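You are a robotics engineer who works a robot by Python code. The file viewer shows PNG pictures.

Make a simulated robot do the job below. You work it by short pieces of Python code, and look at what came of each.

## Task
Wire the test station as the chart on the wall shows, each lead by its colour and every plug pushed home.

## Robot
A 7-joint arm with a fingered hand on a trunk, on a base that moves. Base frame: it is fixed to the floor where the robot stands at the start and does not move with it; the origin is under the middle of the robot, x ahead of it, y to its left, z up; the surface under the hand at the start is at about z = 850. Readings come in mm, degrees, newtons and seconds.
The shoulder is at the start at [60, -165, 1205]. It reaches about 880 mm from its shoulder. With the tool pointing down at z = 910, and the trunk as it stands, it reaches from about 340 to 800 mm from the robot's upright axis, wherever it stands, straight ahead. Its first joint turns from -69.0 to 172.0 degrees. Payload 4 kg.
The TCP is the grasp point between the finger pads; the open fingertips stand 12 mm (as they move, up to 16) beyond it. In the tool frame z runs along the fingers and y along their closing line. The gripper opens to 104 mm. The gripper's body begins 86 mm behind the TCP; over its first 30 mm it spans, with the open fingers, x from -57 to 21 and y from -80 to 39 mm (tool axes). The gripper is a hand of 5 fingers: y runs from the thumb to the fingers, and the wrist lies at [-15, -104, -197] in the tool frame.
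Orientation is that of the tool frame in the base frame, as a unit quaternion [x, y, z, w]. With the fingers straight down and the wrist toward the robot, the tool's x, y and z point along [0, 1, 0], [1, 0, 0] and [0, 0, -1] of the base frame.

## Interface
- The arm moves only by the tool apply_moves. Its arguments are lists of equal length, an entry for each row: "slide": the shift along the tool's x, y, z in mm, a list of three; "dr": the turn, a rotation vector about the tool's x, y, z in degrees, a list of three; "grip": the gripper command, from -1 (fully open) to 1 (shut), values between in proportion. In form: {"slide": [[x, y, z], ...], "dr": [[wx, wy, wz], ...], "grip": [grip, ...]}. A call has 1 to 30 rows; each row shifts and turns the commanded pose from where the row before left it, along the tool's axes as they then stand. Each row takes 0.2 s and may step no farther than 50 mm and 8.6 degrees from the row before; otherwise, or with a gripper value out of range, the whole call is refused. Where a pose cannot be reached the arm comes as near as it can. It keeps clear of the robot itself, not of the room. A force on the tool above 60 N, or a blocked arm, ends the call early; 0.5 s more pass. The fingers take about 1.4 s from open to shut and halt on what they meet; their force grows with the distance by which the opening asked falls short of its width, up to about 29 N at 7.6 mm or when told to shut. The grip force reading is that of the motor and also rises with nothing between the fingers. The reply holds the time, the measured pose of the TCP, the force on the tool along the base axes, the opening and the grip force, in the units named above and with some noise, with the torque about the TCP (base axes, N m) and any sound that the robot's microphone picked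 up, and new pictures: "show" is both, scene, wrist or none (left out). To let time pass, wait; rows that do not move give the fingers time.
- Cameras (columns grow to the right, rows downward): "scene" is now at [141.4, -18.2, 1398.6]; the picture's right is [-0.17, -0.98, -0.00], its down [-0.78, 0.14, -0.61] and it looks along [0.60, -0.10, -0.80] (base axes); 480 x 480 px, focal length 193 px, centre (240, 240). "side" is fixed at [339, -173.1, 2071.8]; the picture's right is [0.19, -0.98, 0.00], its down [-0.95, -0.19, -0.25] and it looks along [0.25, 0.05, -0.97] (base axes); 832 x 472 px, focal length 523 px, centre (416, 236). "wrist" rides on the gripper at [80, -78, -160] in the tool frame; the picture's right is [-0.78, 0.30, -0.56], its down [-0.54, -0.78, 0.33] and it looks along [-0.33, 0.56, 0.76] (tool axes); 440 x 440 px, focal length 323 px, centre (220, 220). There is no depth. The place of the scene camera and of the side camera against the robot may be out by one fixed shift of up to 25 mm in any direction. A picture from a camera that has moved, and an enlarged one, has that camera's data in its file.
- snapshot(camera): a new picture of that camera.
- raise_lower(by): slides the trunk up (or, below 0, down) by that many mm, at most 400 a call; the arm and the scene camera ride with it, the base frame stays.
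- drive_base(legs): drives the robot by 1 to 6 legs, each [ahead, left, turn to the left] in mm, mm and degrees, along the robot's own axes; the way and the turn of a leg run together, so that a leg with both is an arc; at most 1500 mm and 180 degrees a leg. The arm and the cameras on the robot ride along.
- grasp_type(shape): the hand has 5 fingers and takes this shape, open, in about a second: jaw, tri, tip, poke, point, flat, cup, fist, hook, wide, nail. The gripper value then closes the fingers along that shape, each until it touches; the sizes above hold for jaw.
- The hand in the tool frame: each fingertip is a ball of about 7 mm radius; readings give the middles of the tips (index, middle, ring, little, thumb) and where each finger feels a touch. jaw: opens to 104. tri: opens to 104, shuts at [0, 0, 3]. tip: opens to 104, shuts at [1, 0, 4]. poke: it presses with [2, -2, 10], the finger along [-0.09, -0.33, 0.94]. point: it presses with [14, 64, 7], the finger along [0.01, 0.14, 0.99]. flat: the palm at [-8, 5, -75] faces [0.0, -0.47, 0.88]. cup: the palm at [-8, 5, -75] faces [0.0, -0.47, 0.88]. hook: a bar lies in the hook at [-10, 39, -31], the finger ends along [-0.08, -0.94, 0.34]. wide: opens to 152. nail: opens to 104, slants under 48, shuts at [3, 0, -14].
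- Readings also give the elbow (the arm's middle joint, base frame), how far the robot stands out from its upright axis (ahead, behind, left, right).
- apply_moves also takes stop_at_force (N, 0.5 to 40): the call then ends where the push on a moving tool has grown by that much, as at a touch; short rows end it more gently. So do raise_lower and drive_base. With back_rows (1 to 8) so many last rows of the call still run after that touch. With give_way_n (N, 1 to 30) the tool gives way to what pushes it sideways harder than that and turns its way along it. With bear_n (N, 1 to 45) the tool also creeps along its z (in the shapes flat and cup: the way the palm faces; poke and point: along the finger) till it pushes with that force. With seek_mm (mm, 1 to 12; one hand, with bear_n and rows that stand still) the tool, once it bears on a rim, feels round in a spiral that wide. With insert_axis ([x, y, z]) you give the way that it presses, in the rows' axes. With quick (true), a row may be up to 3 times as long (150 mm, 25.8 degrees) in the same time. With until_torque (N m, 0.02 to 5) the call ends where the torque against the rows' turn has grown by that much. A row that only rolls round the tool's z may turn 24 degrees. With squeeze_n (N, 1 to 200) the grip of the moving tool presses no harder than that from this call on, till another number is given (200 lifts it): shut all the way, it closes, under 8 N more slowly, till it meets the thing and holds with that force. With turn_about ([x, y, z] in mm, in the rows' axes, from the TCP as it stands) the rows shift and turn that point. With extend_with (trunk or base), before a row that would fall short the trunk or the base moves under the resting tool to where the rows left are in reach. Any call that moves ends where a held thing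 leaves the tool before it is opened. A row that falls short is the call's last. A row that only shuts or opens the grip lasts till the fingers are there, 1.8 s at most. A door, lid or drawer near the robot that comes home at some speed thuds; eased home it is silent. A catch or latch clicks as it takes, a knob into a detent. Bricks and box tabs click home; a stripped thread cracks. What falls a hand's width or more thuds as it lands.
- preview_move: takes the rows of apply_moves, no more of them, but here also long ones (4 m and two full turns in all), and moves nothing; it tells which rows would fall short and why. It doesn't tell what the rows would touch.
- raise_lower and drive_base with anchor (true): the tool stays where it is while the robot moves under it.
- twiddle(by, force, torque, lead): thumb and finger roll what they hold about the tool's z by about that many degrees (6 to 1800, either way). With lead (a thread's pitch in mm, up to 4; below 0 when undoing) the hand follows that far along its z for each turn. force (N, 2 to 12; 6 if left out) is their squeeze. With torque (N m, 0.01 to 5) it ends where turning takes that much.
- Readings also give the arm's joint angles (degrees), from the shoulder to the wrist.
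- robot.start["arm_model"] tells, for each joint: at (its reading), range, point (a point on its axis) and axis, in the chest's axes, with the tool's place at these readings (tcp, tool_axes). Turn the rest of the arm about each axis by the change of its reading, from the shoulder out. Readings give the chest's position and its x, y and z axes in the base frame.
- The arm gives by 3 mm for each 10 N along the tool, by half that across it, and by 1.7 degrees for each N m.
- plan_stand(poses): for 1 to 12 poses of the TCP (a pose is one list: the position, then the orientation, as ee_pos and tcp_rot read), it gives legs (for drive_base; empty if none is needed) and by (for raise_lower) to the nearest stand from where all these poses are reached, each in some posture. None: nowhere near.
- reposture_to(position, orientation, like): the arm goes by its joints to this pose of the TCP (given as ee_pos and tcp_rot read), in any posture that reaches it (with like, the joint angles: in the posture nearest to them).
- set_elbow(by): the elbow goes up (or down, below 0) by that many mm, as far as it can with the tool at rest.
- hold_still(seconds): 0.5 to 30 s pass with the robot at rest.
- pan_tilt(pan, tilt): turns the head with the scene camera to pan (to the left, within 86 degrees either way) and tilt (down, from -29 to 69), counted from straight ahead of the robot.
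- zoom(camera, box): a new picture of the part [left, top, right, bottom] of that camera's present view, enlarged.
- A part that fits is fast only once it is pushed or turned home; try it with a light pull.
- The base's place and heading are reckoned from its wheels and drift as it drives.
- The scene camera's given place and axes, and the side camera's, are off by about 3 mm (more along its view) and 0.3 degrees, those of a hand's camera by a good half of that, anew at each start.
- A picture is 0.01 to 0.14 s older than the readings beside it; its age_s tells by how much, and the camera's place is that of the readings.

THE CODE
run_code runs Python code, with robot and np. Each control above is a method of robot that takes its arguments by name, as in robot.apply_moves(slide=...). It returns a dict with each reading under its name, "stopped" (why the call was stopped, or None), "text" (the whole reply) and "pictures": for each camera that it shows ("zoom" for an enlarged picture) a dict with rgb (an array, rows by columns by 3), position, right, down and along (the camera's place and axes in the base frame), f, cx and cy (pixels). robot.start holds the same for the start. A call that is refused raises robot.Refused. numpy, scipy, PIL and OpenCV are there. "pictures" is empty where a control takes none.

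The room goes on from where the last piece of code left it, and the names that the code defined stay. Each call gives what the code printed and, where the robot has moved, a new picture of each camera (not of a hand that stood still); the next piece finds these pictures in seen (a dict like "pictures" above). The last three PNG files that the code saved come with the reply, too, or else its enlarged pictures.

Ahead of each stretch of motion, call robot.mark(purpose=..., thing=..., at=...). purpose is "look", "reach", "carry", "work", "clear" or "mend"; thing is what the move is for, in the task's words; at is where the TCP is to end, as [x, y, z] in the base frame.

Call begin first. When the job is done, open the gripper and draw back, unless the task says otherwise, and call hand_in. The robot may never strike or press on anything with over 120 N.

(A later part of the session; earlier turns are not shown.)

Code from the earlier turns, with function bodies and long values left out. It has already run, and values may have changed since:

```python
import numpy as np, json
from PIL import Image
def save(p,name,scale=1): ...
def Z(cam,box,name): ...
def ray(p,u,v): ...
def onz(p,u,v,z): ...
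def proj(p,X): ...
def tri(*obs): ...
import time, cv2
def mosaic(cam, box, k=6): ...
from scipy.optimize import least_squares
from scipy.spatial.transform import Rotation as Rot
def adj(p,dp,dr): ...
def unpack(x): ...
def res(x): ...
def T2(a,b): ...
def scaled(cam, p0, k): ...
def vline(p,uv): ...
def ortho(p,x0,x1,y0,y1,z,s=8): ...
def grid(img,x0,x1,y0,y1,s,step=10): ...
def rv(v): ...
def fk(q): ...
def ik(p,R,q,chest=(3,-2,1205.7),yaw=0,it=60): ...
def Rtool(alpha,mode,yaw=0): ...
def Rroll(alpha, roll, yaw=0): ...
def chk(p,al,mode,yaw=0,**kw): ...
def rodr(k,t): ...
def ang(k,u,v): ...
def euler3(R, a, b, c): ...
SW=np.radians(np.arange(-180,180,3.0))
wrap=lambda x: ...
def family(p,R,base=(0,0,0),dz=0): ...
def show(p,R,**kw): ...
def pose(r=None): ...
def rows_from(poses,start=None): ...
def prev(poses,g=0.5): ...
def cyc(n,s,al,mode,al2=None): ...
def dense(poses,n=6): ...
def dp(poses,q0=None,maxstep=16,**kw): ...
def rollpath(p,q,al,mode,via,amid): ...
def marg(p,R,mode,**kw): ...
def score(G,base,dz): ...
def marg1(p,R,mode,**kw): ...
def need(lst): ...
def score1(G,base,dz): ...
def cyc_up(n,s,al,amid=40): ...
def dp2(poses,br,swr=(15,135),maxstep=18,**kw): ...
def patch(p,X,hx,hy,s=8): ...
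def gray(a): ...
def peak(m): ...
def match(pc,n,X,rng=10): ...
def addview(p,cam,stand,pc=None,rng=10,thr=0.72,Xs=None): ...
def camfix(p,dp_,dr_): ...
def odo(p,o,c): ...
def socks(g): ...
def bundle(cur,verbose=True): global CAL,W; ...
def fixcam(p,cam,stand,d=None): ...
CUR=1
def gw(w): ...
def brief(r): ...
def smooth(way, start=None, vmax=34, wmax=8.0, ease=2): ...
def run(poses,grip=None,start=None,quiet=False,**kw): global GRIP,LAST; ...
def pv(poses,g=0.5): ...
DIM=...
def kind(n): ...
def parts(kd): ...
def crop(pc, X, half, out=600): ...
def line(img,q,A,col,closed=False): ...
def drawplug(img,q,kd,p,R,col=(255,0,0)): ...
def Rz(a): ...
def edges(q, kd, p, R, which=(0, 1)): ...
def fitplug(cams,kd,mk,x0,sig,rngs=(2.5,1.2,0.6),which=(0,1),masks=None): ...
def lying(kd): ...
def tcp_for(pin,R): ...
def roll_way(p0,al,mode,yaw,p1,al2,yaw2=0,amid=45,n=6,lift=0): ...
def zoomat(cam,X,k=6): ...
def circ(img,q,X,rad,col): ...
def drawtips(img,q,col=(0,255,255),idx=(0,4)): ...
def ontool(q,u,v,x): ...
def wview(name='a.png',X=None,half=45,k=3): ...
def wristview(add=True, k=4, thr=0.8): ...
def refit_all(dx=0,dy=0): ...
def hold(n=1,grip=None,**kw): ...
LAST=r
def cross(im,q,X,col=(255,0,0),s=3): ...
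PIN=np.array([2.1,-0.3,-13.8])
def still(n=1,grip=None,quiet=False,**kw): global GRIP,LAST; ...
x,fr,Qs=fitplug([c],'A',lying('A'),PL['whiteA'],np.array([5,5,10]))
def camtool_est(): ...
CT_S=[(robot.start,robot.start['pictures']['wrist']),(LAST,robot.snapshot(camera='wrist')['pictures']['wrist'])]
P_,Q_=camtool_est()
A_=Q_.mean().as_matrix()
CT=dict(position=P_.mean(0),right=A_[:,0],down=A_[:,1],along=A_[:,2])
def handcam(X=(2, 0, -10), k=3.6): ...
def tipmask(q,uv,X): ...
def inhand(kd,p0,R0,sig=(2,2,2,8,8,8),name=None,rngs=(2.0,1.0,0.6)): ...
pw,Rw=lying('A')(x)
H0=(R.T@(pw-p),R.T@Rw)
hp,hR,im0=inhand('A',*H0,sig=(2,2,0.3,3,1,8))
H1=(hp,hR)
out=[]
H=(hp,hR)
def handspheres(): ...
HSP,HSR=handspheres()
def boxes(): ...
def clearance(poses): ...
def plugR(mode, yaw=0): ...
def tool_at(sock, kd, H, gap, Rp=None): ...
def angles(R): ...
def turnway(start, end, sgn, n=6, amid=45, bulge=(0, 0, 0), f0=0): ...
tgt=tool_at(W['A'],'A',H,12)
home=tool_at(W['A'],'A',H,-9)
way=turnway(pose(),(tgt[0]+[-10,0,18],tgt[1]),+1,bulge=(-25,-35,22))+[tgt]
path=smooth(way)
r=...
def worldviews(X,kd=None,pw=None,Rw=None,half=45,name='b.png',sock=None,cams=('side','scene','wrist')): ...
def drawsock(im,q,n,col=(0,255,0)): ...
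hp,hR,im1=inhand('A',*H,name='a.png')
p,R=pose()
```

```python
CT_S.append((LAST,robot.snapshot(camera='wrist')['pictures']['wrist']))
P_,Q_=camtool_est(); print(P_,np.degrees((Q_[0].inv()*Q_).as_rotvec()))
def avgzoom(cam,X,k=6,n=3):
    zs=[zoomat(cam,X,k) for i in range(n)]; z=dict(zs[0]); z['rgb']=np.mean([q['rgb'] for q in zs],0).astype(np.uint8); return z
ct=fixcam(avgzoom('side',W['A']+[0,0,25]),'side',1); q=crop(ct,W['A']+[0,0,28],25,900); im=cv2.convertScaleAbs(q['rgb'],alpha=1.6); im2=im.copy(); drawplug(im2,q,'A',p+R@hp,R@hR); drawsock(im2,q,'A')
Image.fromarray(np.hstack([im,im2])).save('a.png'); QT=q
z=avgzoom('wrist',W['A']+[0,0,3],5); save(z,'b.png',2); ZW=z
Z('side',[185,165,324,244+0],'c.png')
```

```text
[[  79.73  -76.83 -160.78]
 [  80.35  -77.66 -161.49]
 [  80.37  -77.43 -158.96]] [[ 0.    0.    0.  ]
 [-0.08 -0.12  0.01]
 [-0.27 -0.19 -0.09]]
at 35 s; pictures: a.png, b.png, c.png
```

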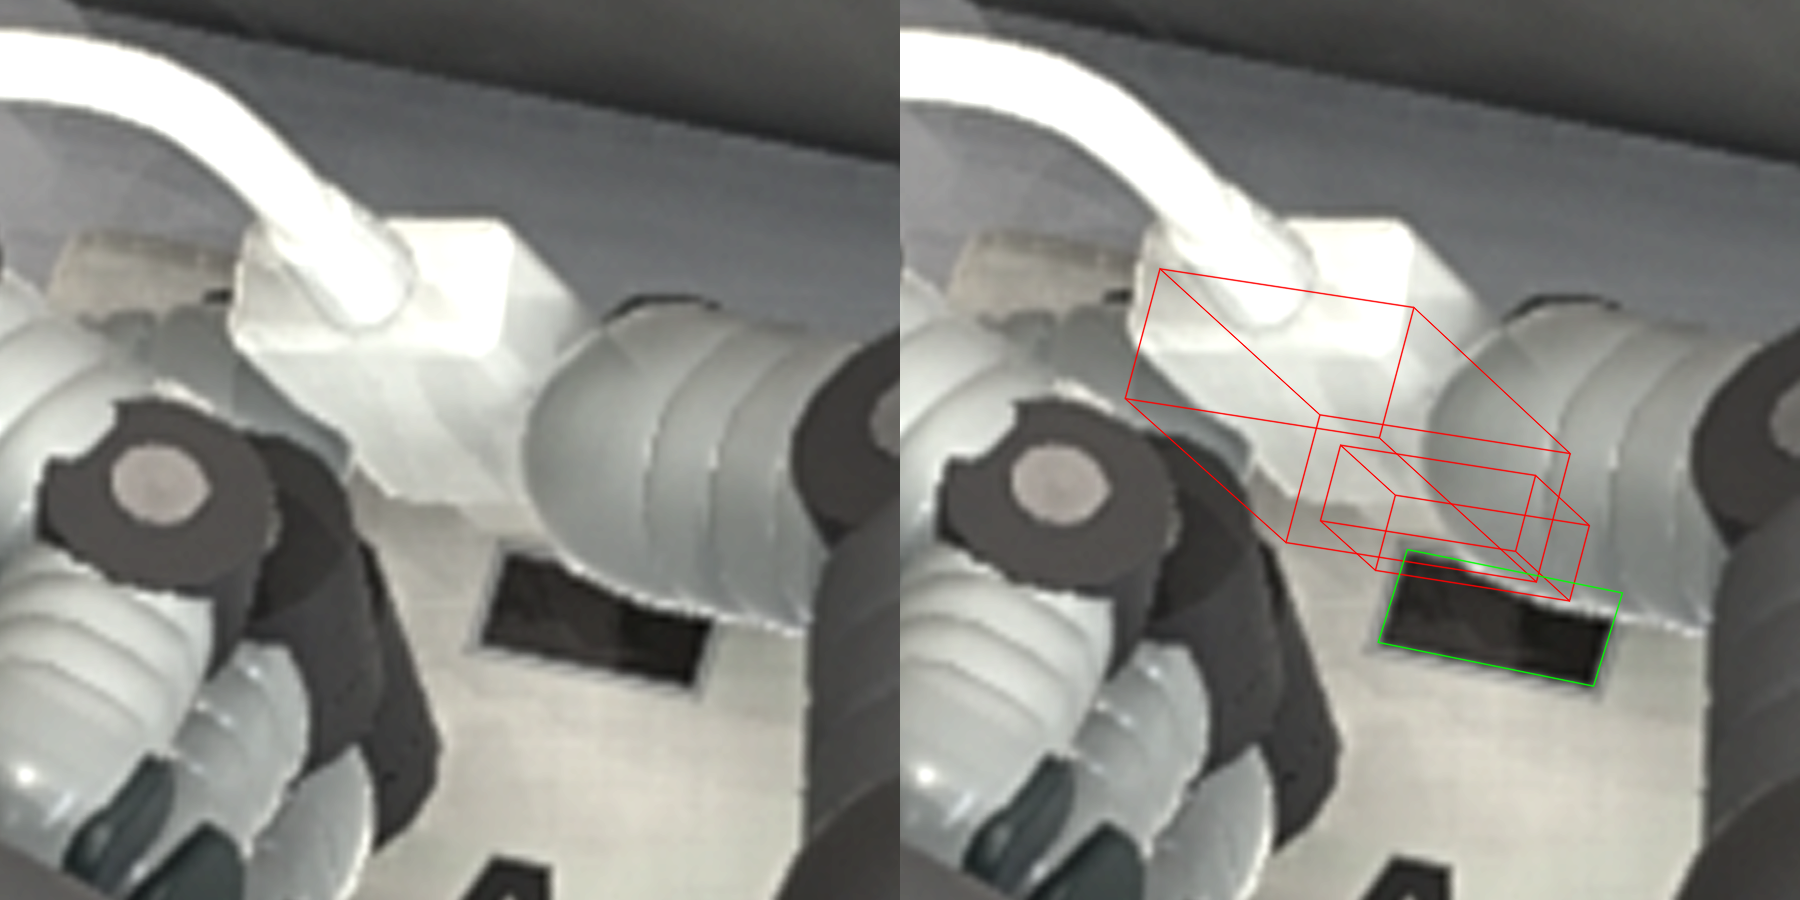

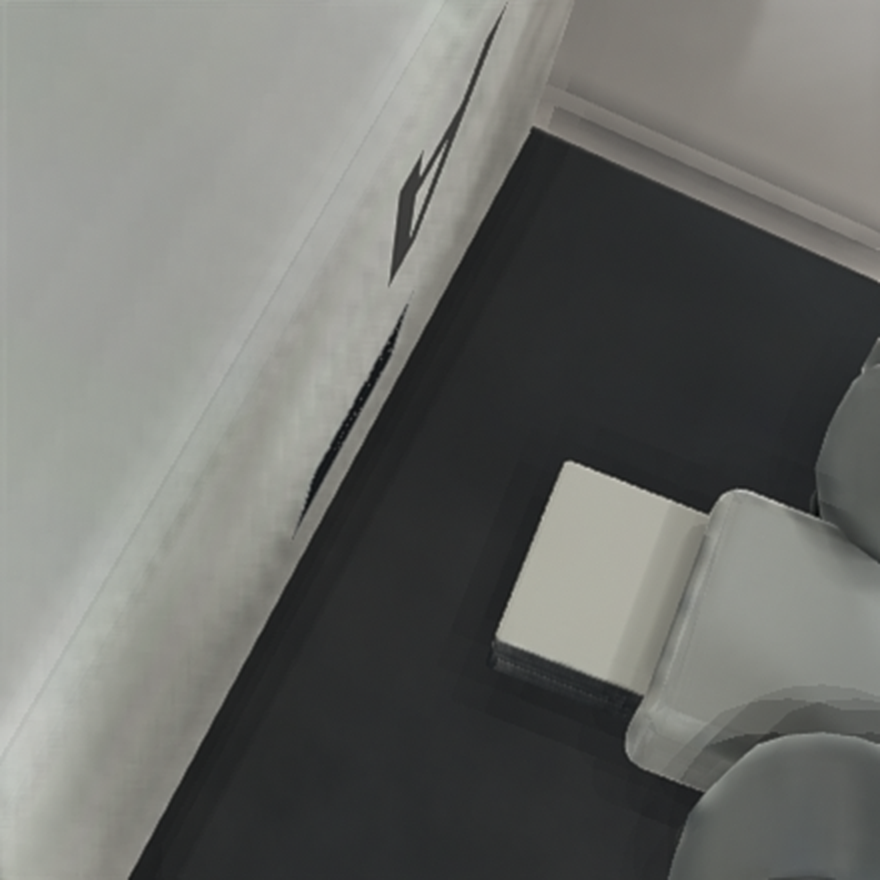

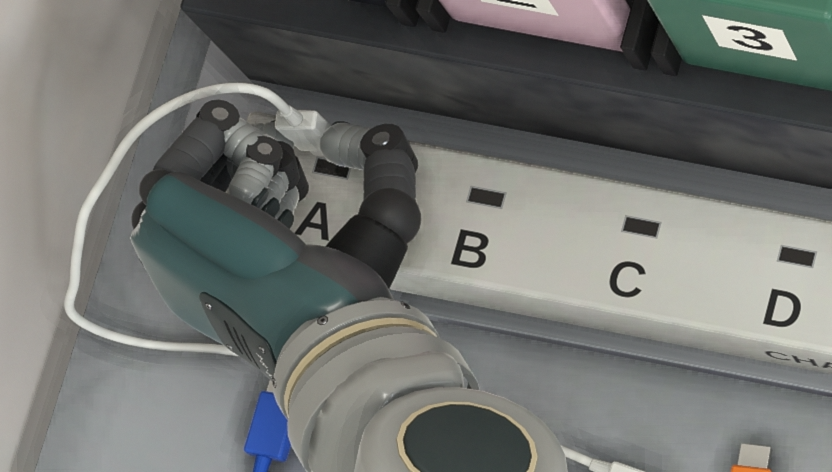

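```python
DIM['A'].update(L=26,W=16,T=8,r=1.2,rm=0.1); DIM['C'].update(L=22,W=12,T=7,r=1.2,w=8.0,t=2.5,l=6.2,rm=0.8); DIM['B'].update(r=0,rm=0); DIM['J'].update(r=0,rm=0)
def cparts(kd):
    d=DIM[kd]; P_=parts(kd)
    if kd not in 'AC': return P_,[0,0]
    out=[]
    for k_,((a_,b_),r_) in enumerate(zip(P_,(d['r'],d['rm']))):
        a_=a_.copy(); b_=b_.copy()
        for v in (a_,b_): v[:,1:]-=np.sign(v[:,1:])*r_
        a_[:,0]+=r_ if k_==0 else -1; b_[:,0]-=r_; out.append([a_,b_])
    return out,[d['r'],d['rm']]
def edges(q,kd,p,R,which=(0,1)):
    out=[]; hulls=[]; P_,rr=cparts(kd); sc=q['f']/np.linalg.norm(p-q['position'])
    for a_,b_ in P_:
        V=np.vstack([a_,b_]); uv=proj(q,V@R.T+p); h=cv2.convexHull(uv.astype(np.float32),returnPoints=False).ravel(); hulls.append((V,uv,h))
    for k_ in which:
        V,uv,h=hulls[k_]; c=uv.mean(0); Vo,uvo,ho=hulls[1-k_]
        for i,j in zip(h,np.roll(h,-1)):
            Lm=np.linalg.norm(V[i]-V[j]); e=uv[j]-uv[i]
            if np.linalg.norm(e)<2: continue
            nrm=np.array([e[1],-e[0]])/np.linalg.norm(e); nrm*=np.sign(nrm@(uv[i]-c))
            n3=R.T@(np.array(q['right'])*nrm[0]+np.array(q['down'])*nrm[1])
            m=max(1,int(np.linalg.norm(e)/sc/0.6))
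            for f in (np.arange(m)+0.5)/m:
                X=V[i]+(V[j]-V[i])*f+n3*rr[k_]; w=uv[i]+e*f+nrm*rr[k_]*sc
                if k_==1 and cv2.pointPolygonTest(uvo[ho].astype(np.float32),(float(w[0]),float(w[1])),True)>-(rr[0]+0.5)*sc: continue
                if k_==0 and X[0]<-DIM[kd]['L']/2+0.6 and abs(X[1])<4.5: continue
                out.append((X,nrm,k_))
    return out
def drawsil(im,q,kd,p,R,col=(255,0,0)):
    E=edges(q,kd,p,R); uv=proj(q,np.array([e[0] for e in E])@R.T+p)
    for u in uv: cv2.circle(im,tuple(np.round((u-0.5)*16).astype(int).tolist()),20,col,-1,cv2.LINE_AA,4)
    d=DIM[kd]; line(im,q,[p+R@[-d['L']/2-9,0,0],p+R@[-d['L']/2,0,0]],(0,0,255))
    if kd in 'AC': line(im,q,parts(kd)[0][0]@R.T+p,(255,128,0),True); line(im,q,parts(kd)[1][1]@R.T+p,(255,128,0),True)
def tie(c,X,uv):
    # shift the camera so that X falls on uv
    o,d=ray(c,*uv); t=(np.array(X)-o)@d; e=np.array(X)-(o+t*d); q=dict(c); q['position']=o+e; return q,e
cw,e=tie(fixcam(ZW,'wrist',1),W['A'],(351/2,421/2)); print('tie',e)
Rp=plugR(''); c0=W['A']+[2,0,32]
mk=lambda x:(c0+x[:3],rv(np.radians(x[3:]))@Rp)
ptsW=[((22,-6,2.25),(569/2,459/2)),((22,6,2.25),(496/2,638/2)),((22,6,-2.25),(490/2,668/2))]
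ptsT=[((-13,0,0),(366,280),1),((-13,-7.6,3.6),(234,345),1),((-13,7.6,3.6),(497,356),1),((-13,7.6,-3.6),(511,222),1),((12.6,-7.6,3.8),(392,497),1),((22,-6,2.25),(505,552),2)]
def resm(x):
    p_,R_=mk(x); r_=[(proj(cw,p_+R_@X)-uv)/0.7 for X,uv in ptsW]+[(proj(QT,p_+R_@X)-uv)/(4*s) for X,uv,s in ptsT]
    return np.concatenate(r_)
s=least_squares(resm,np.zeros(6)); print(s.x,s.fun.round(1)); pw,Rw=mk(s.x)
print('tip',pw+Rw@[22,0,0]-W['A'])
im=cv2.convertScaleAbs(QT['rgb'],alpha=1.6); drawsil(im,QT,'A',pw,Rw)
cw2,_=tie(fixcam(zoomat('wrist',pw,3),'wrist',1),W['A'],(0,0)); cw2['position']=cw['position']
q=crop(cw2,pw+[0,0,-8],32,900); im2=q['rgb'].copy(); drawsil(im2,q,'A',pw,Rw); drawsock(im2,q,'A'); Image.fromarray(np.hstack([im,im2])).save('a.png')
p,R=pose(); print('in tool',R.T@(pw-p),R.T@Rw)
```

```text
tie [-0.46  1.01  2.02]
[ 0.82 -1.25  2.62 -1.91 -0.14  8.97] [ 2.3  1.3  0.2  0.6 -3.6 -0.3  0.9  1.3 -0.7 -0.4 -2.  -1.5 -0.7  1.1 -1.   1.9 -3.8 -2. ]
tip [ 2.93 -1.98 12.64]
in tool [ -0.93  -1.81 -10.07] [[ 0.93  0.    0.36]
 [ 0.   -1.   -0.  ]
 [ 0.36  0.   -0.93]]
at 35 s; pictures: a.png
```

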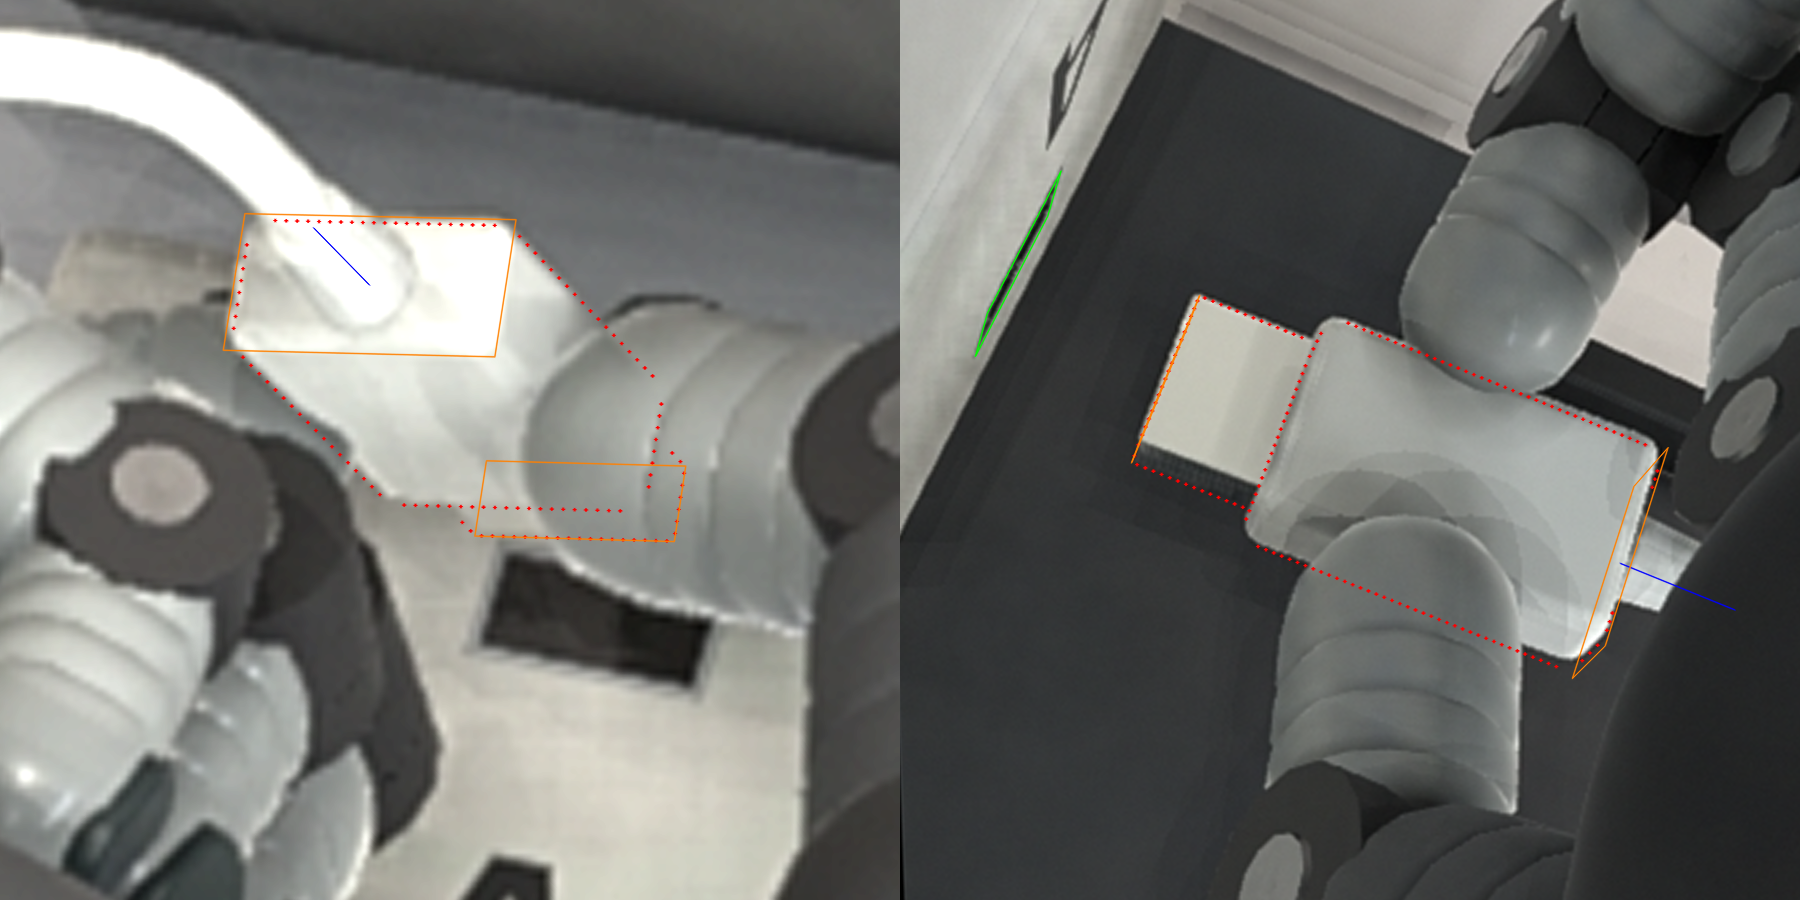

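```python
def aligned(pw,Rw,kd,sock,gap,Rp=None,cur=None):
    p,R=cur or pose(); H_=(R.T@(pw-p),R.T@Rw); return tool_at(sock,kd,H_,gap,Rp),H_
tgt,H=aligned(pw,Rw,'A',W['A'],3.0)
path=smooth([tgt],vmax=5,wmax=3,ease=1); print(len(path),pv(path+[(tgt[0]-[0,0,12],tgt[1])],1),clearance([(tgt[0]-[0,0,12],tgt[1])]))
r=run(path+[path[-1]],show='wrist')
CT_S.append((r,r['pictures']['wrist'])); CT_S.append((r,robot.snapshot(camera='wrist')['pictures']['wrist'])); print(camtool_est()[0][-2:])
p,R=pose(); pw,Rw=p+R@H[0],R@H[1]
ct=fixcam(avgzoom('side',W['A']+[0,0,20]),'side',1); QT=crop(ct,W['A']+[0,0,20],25,900); im=cv2.convertScaleAbs(QT['rgb'],alpha=1.6); drawsil(im,QT,'A',pw,Rw); drawsock(im,QT,'A')
cw=fixcam(avgzoom('wrist',W['A']+[0,0,14],3.6),'wrist',1); QW=crop(cw,W['A']+[0,0,14],25,900); im2=cv2.convertScaleAbs(QW['rgb'],alpha=1.3); drawsil(im2,QW,'A',pw,Rw); drawsock(im2,QW,'A'); Image.fromarray(np.hstack([im,im2])).save('a.png')
```

```text
5 every row is in reach {'table': (17.1, 0, [86, -88, -174]), 'charger': (3.3, 0, [3, -14, -14])}
t 36.6 p [666.0, 322.5, 915.6] F [0.3, -0.5, -0.1] T [0.03, 0.0, 0.04] w 10.0 ff 8.1 q [65, 33, -66, 90, -163, 42, 157] el [366, -70, 960]
   > touch: [[2.2, 6.8, -10.6], -, -, -, [2.7, -9.6, -13.0]]
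   > joints allow a turn about the tool's z of: [0.0, -260.0]
   tips [2.7, 12.2, -13.0] [3.5, -15.0, -15.6]
   err [-0.35  0.1   0.27] [-0.3  -0.22 -0.23]
[[  79.93  -76.03 -159.24]
 [  79.93  -76.03 -159.24]]
at 37 s; pictures: scene, wrist, side, a.png
```

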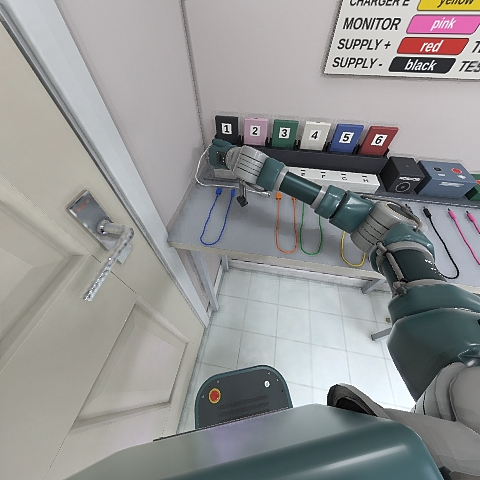

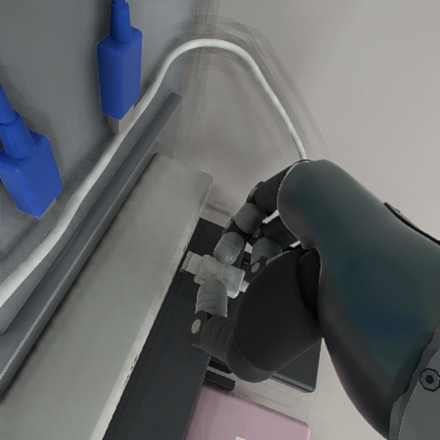

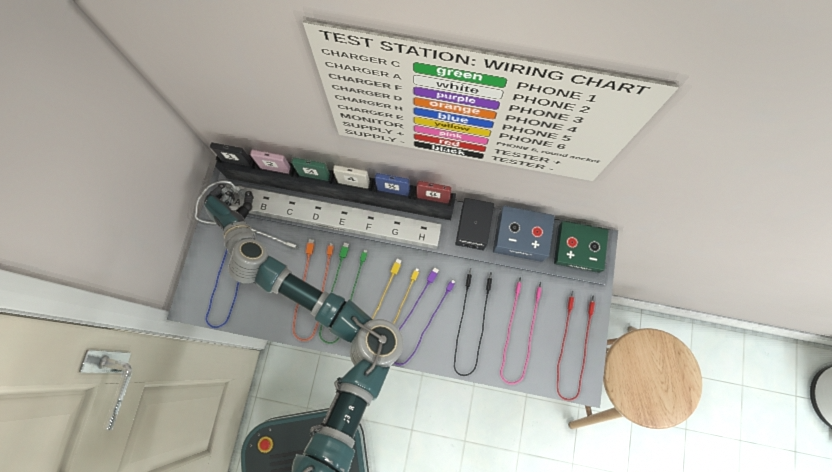

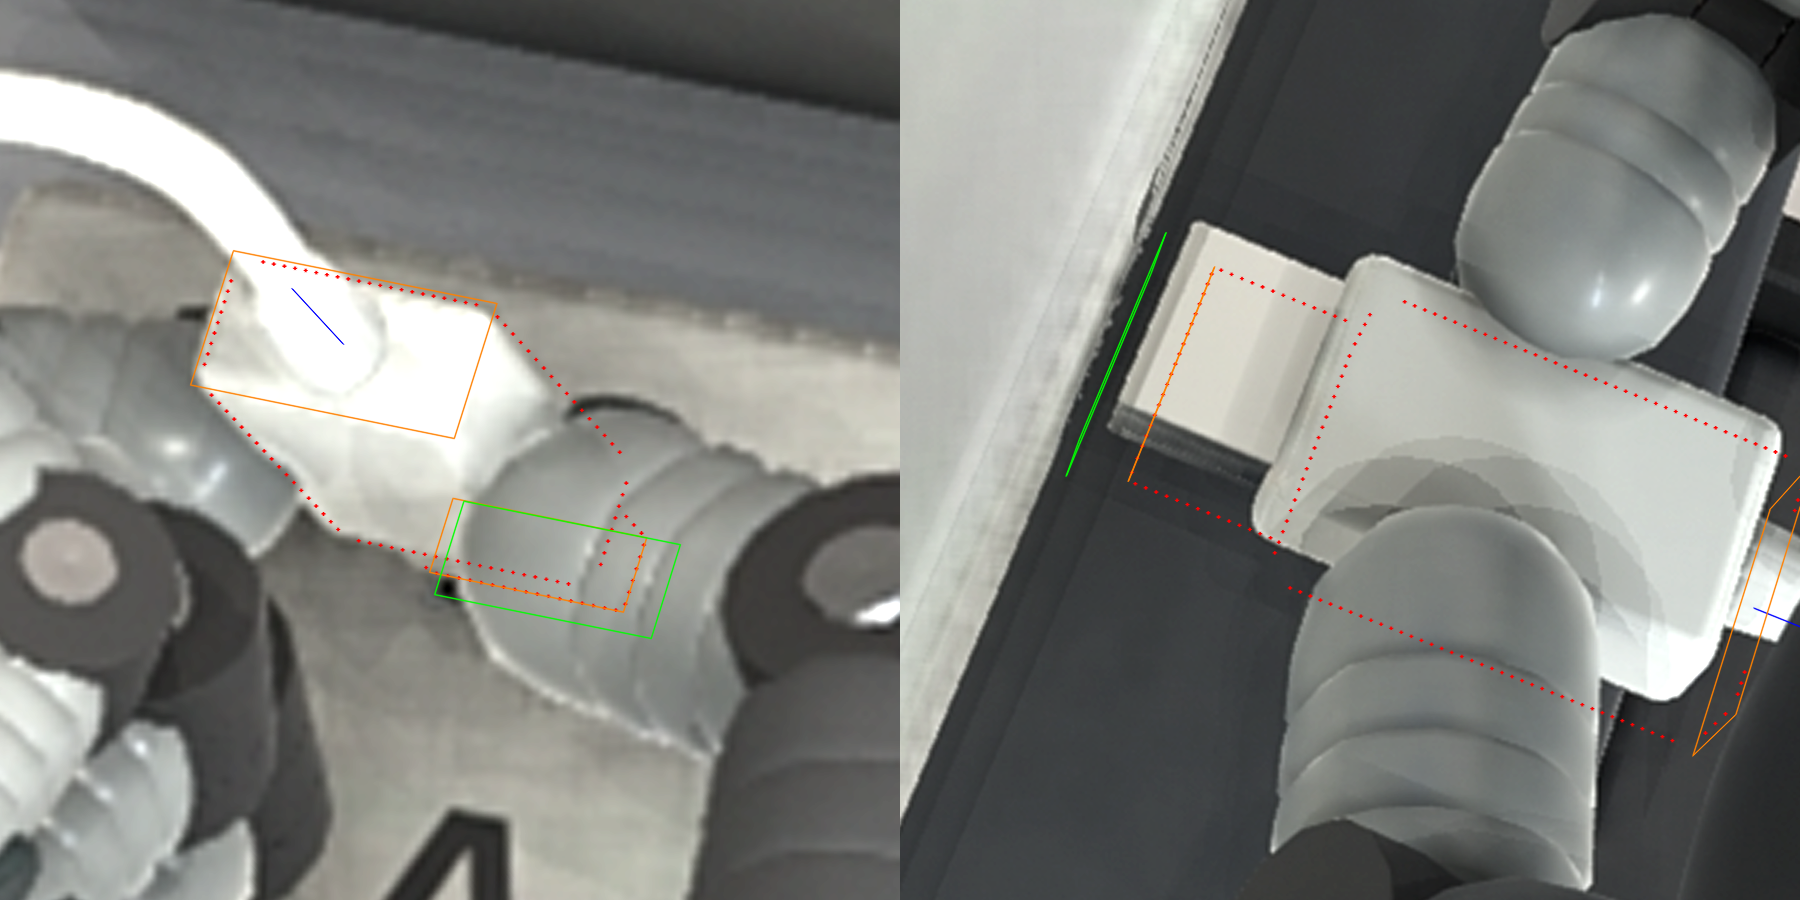

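```python
robot.mark(purpose='work',thing='white lead, large plug, into charger A',at=(pose()[0]-[0,0,12]).round().tolist())
def depth(sock,kd):
    p,R=pose(); t=p+R@(H[0]+H[1]@[DIM[kd]['L']/2+DIM[kd]['l'],0,0]); return t-W[sock]
p,R=pose(); print(depth('A','A'))
r=run([(p-[0,0,z],R) for z in np.arange(1.5,14.1,1.25)],stop_at_force=4)
print(depth('A','A'))
def look2(sock,kd,name='a.png',half=25,gain=(1.5,1.3),n=1):
    global QT,QW,ct,cw
    p,R=pose(); pw,Rw=p+R@H[0],R@H[1]
    ct=fixcam(avgzoom('side',pw,6,n),'side',CUR); QT=crop(ct,pw,half,800); im=cv2.convertScaleAbs(QT['rgb'],alpha=gain[0]); drawsil(im,QT,kd,pw,Rw); drawsock(im,QT,sock)
    cw=fixcam(avgzoom('wrist',pw,3.3,n),'wrist',CUR); QW=crop(cw,pw+[0,0,-3],half,800); im2=cv2.convertScaleAbs(QW['rgb'],alpha=gain[1]); Image.fromarray(np.hstack([im,im2])).save(name)
look2('A','A')
```

```text
[-0.29  0.04  3.24]
t 38.8 p [666.1, 320.9, 908.2] F [-0.9, -1.0, -0.1] T [-0.01, -0.01, 0.02] w 9.4 ff 17.5 q [57, 30, -55, 90, -163, 43, 146] el [351, -63, 921]
   > touch: [[0.1, 7.1, -7.4], -, -, -, [-0.6, -9.2, -9.1]]
   > joints allow a turn about the tool's z of: [0.0, -260.0]
   > stopped in row 8: the force on the tool changed by as much as was asked; the commanded pose now lies on the row's line, as far along as the tool got
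   tips [3.9, 12.1, -12.9] [1.5, -14.8, -14.3]
   err [ 0.1 -1.6  6.6] [ 0.    0.16 -0.  ]
[-0.24 -1.56 -4.14]
at 39 s; pictures: scene, wrist, side, a.png
```

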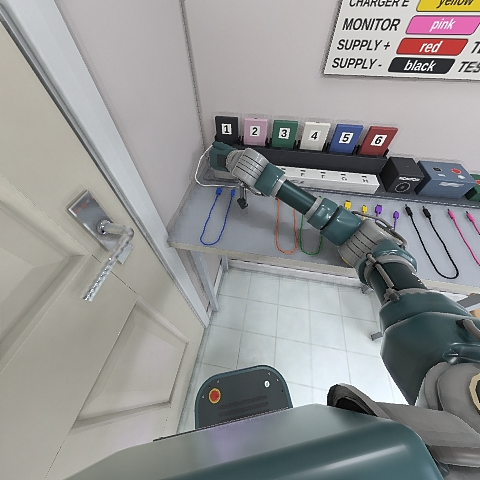

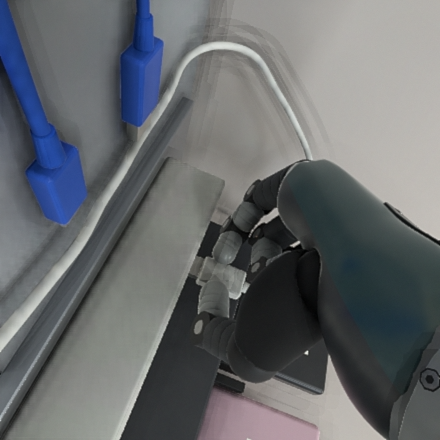

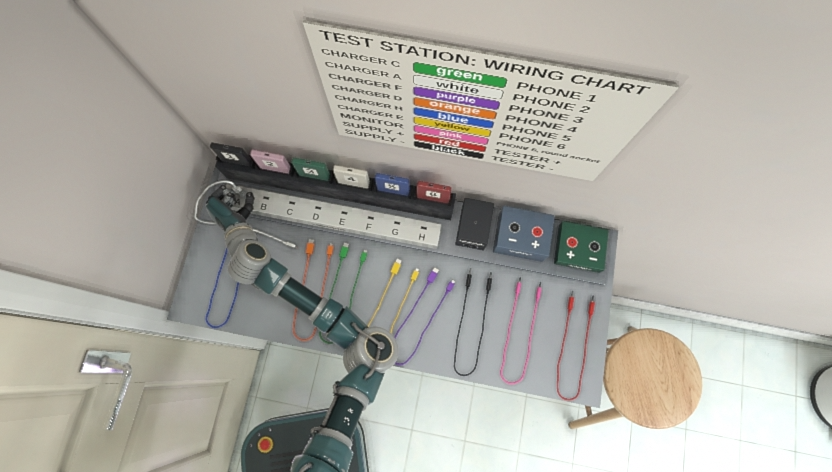

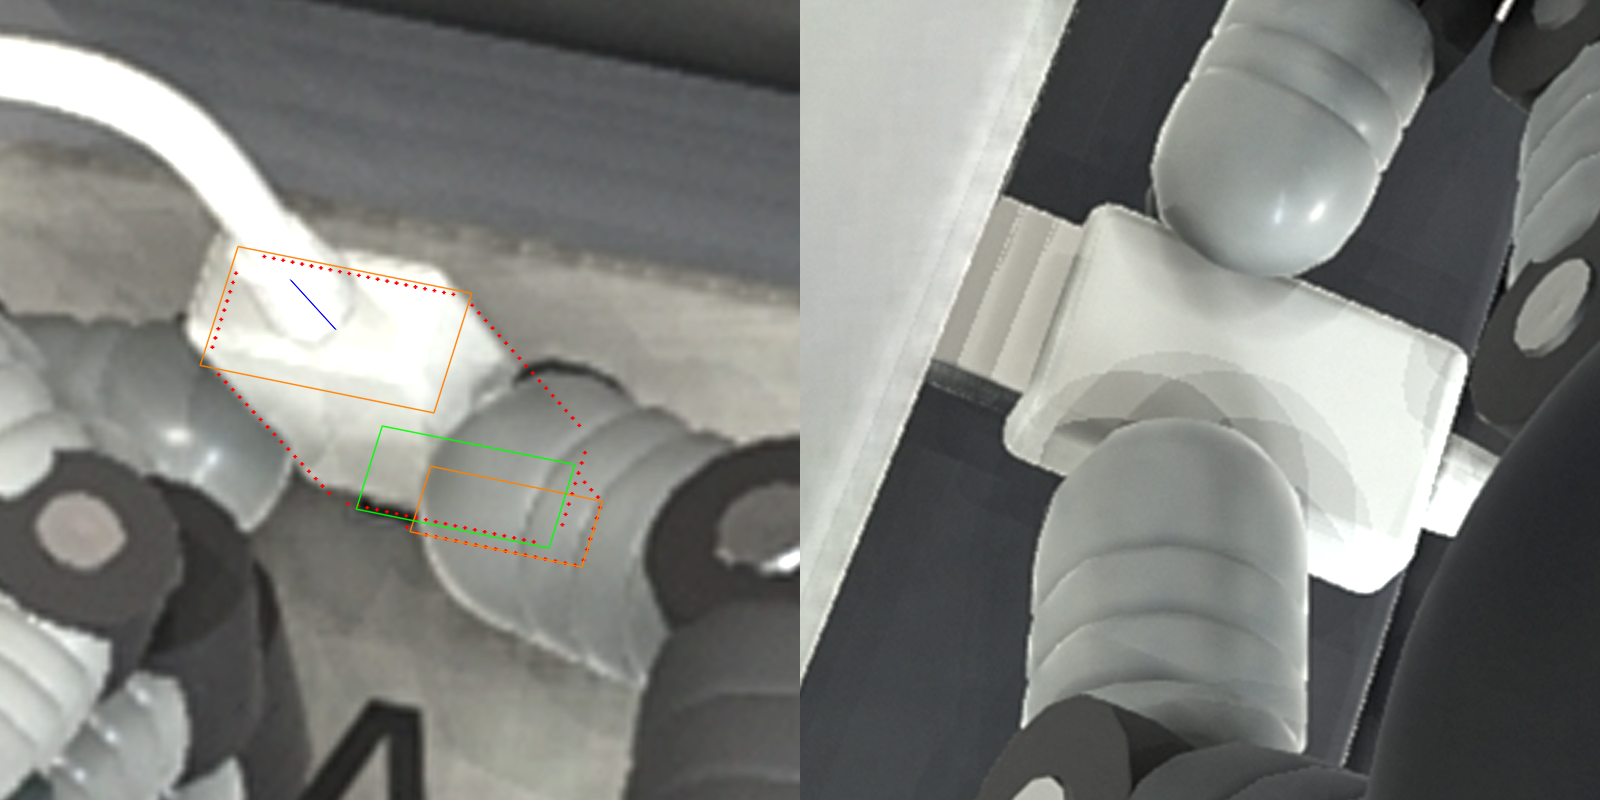

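```python
p,R=pose(); print(LAST['robot x, y, heading'],LAST['chest position'],LAST['joint angles'])
def highest(p,R,base,dz,lim=-163):
    f=family(p,R,base=base,dz=dz)
    if f is None: return None
    q,m=f[0][0]; sw=np.degrees(SW); ok=(sw>0)&(sw<130)&(q[:,4]>lim)&(q[:,4]<0)&(q[:,6]<169)&(q[:,6]>50)
    if not ok.any(): return 'none'
    i=np.where(ok)[0][-1]; return int(sw[i]),q[i].round().astype(int).tolist(),f[1][i].round().tolist()
for dzz in (0,-4,-8):
    print(dzz,highest(p+[0,0,dzz],R,(-63,125,20.3),-130))
for base,dz in [((-63,125,20.3),-100),((-63,125,20.3),-160),((-63,125,20.3),-190),((-90,125,20.3),-130),((-63,145,20.3),-130),((-63,125,10),-130)]:
    print(base,dz,highest(p+[0,0,-8],R,base,dz))
f=family(p+[0,0,-8],R,base=(-63,125,20.3),dz=-130); q,m=f[0][0]
for i in np.where((SW>0.2)&(SW<1.6))[0][::2]: print(int(np.degrees(SW[i])),q[i].round(1),f[1][i].round())
```

```text
[-61.0, 124.4, 20.3] [-59.2, 123.9, 1076.0] [57.2, 29.6, -55.2, 90.0, -163.0, 43.2, 146.4]
0 (63, [60, 31, -60, 89, -163, 42, 151], [356.0, -69.0, 935.0])
-4 (57, [55, 29, -53, 89, -163, 43, 145], [347.0, -60.0, 914.0])
-8 (45, [48, 23, -42, 89, -163, 45, 133], [327.0, -38.0, 877.0])
(-63, 125, 20.3) -100 none
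(-63, 125, 20.3) -160 (81, [76, 36, -80, 90, -162, 39, 168], [378.0, -83.0, 980.0])
(-63, 125, 20.3) -190 (84, [81, 36, -83, 91, -158, 40, 168], [382.0, -84.0, 977.0])
(-90, 125, 20.3) -130 (75, [69, 33, -73, 83, -163, 35, 161], [345.0, -69.0, 977.0])
(-63, 145, 20.3) -130 (66, [60, 35, -61, 91, -163, 40, 153], [353.0, -70.0, 939.0])
(-63, 125, 10) -130 (69, [68, 19, -72, 81, -163, 36, 155], [343.0, -67.0, 959.0])
12 [  37.7    3.6  -14.6   89.1 -165.3   51.4  102.2] [267.  53. 819.]
18 [  38.8    7.5  -19.1   89.1 -164.6   50.3  107.5] [278.  34. 825.]
24 [  40.4   11.3  -23.8   89.1 -164.    49.1  113. ] [289.  16. 833.]
29 [  42.2   15.   -28.6   89.1 -163.5   47.9  118.6] [301.  -1. 843.]
36 [  44.4   18.5  -33.6   89.1 -163.2   46.6  124.2] [311. -17. 855.]
42 [  47.    21.8  -38.9   89.1 -163.    45.4  130. ] [322. -31. 870.]
48 [  49.9   24.8  -44.4   89.1 -163.    44.1  135.8] [332. -44. 885.]
54 [  53.3   27.6  -50.3   89.1 -163.2   42.9  141.9] [341. -55. 903.]
59 [  57.    30.1  -56.5   89.1 -163.7   41.6  148. ] [350. -65. 921.]
66 [  61.2   32.1  -63.    89.1 -164.3   40.4  154.4] [358. -72. 941.]
72 [  65.6   33.7  -69.9   89.1 -165.1   39.3  160.9] [365. -78. 962.]
78 [  70.4   34.9  -76.9   89.1 -166.2   38.2  167.6] [372. -81. 984.]
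84 [  75.3   35.6  -84.2   89.1 -167.5   37.2  174.5] [ 377.  -82. 1006.]
90 [  80.3   35.7  -91.5   89.1 -169.    36.3 -178.4] [ 381.  -81. 1028.]
at 39 s; pictures: none, as the robot has not moved
```

```python
c_=p+R@H[0]
for ax,nm in ((np.array([0,1,0.]),'pitch'),(np.array([1,0,0.]),'rollx'),(np.array([0,0,1.]),'yaw')):
    for a_ in (-2,2):
        Q=rv(ax*np.radians(a_)); print(nm,a_,highest(c_+Q@(p-c_)+[0,0,-10],Q@R,(-63,125,20.3),-130))
```

```text
pitch -2 none
pitch 2 (78, [71, 35, -77, 89, -163, 38, 166], [373.0, -80.0, 986.0])
rollx -2 (59, [57, 30, -57, 89, -163, 43, 146], [351.0, -62.0, 922.0])
rollx 2 none
yaw -2 none
yaw 2 (69, [63, 34, -66, 89, -162, 37, 155], [361.0, -79.0, 951.0])
at 39 s; pictures: none, as the robot has not moved
```

```python
p,R=pose(); c_=p+R@H[0]
def tilted(f,dz,dxy=(0,0)):
    Q=Rz(0.6*f)@rv(np.array([0,1,0.])*np.radians(2*f)); return (c_+Q@(p-c_)+[dxy[0]*f,dxy[1]*f,-dz],Q@R)
path=[tilted(0.5,0.3,(0,0.6)),tilted(1,1.2,(0,0.6))]+[tilted(1,z,(0,0.6)) for z in np.arange(2.5,15,1.3)]
r=run(path,stop_at_force=13); print(depth('A','A'))
look2('A','A')
```

```text
t 41.7 p [667.1, 321.9, 900.2] F [-3.6, -4.5, 10.5] T [-0.03, 0.03, 0.03] w 10.1 ff 18.0 q [57, 29, -55, 89, -161, 43, 146] el [349, -59, 920]
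   > touch: [[-0.3, 6.7, -8.7], -, -, -, [-0.1, -8.7, -10.1]]
   > joints allow a turn about the tool's z of: [0.0, -260.0]
   tips [3.4, 11.9, -12.9] [0.5, -13.6, -15.4]
   err [1.18 0.31 6.51] [ 0.26 -0.19 -0.16]
[  0.23  -0.55 -11.85]
at 42 s; pictures: scene, wrist, side, a.png
```

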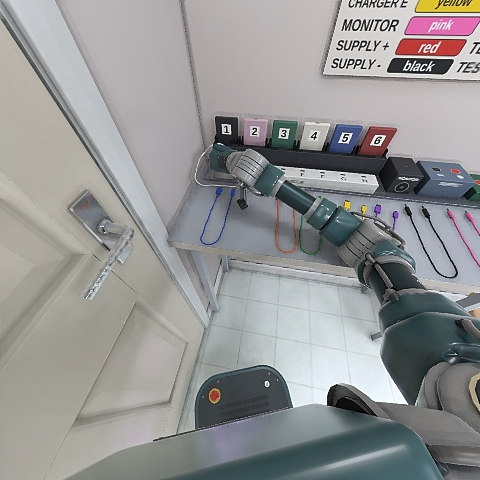

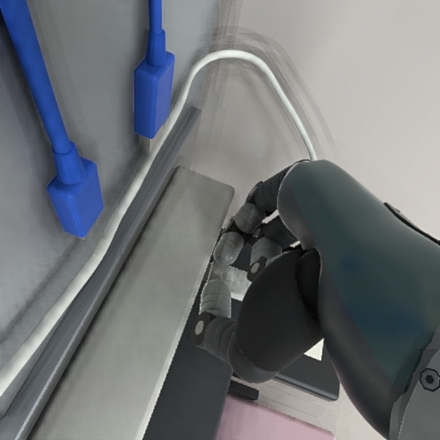

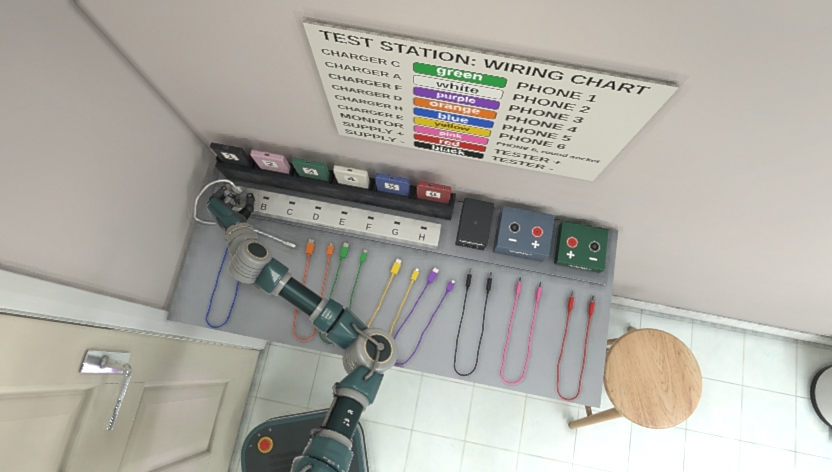

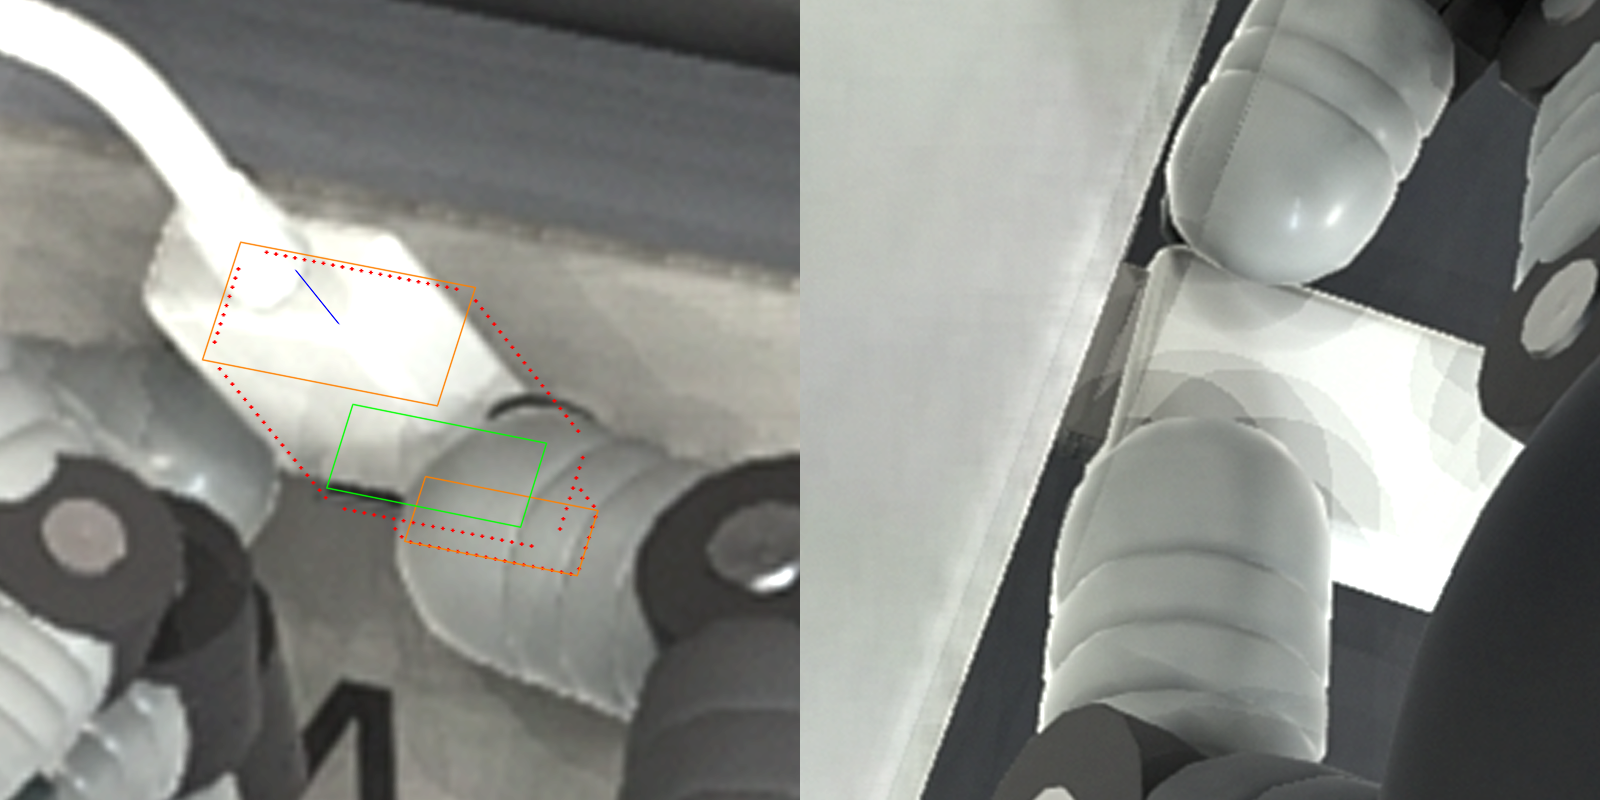

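```python
ct=fixcam(avgzoom('side',W['A']+[0,0,15],6,4),'side',1); QT=crop(ct,W['A']+[0,0,18],22,880)
im=np.clip((QT['rgb'].astype(float)-60)*1.9,0,255).astype(np.uint8); im0=im.copy()
drawsil(im,QT,'A',W['A']+[0,0,13+4.1],plugR('')); drawsock(im,QT,'A')
Image.fromarray(np.hstack([im0,im])).save('a.png')
cw=fixcam(avgzoom('wrist',W['A']+[0,0,14],3.6,3),'wrist',1); cw['position']=cw['position']+e; QW=crop(cw,W['A']+[0,0,16],24,880); im0=QW['rgb'].copy(); im=im0.copy(); drawsil(im,QW,'A',W['A']+[0,0,13+4.1],plugR('')); drawsock(im,QW,'A')
Image.fromarray(np.hstack([im0,im])).save('b.png')
print(cw['position'])
```

```text
[482.65 242.3  890.17]
at 42 s; pictures: a.png, b.png
```

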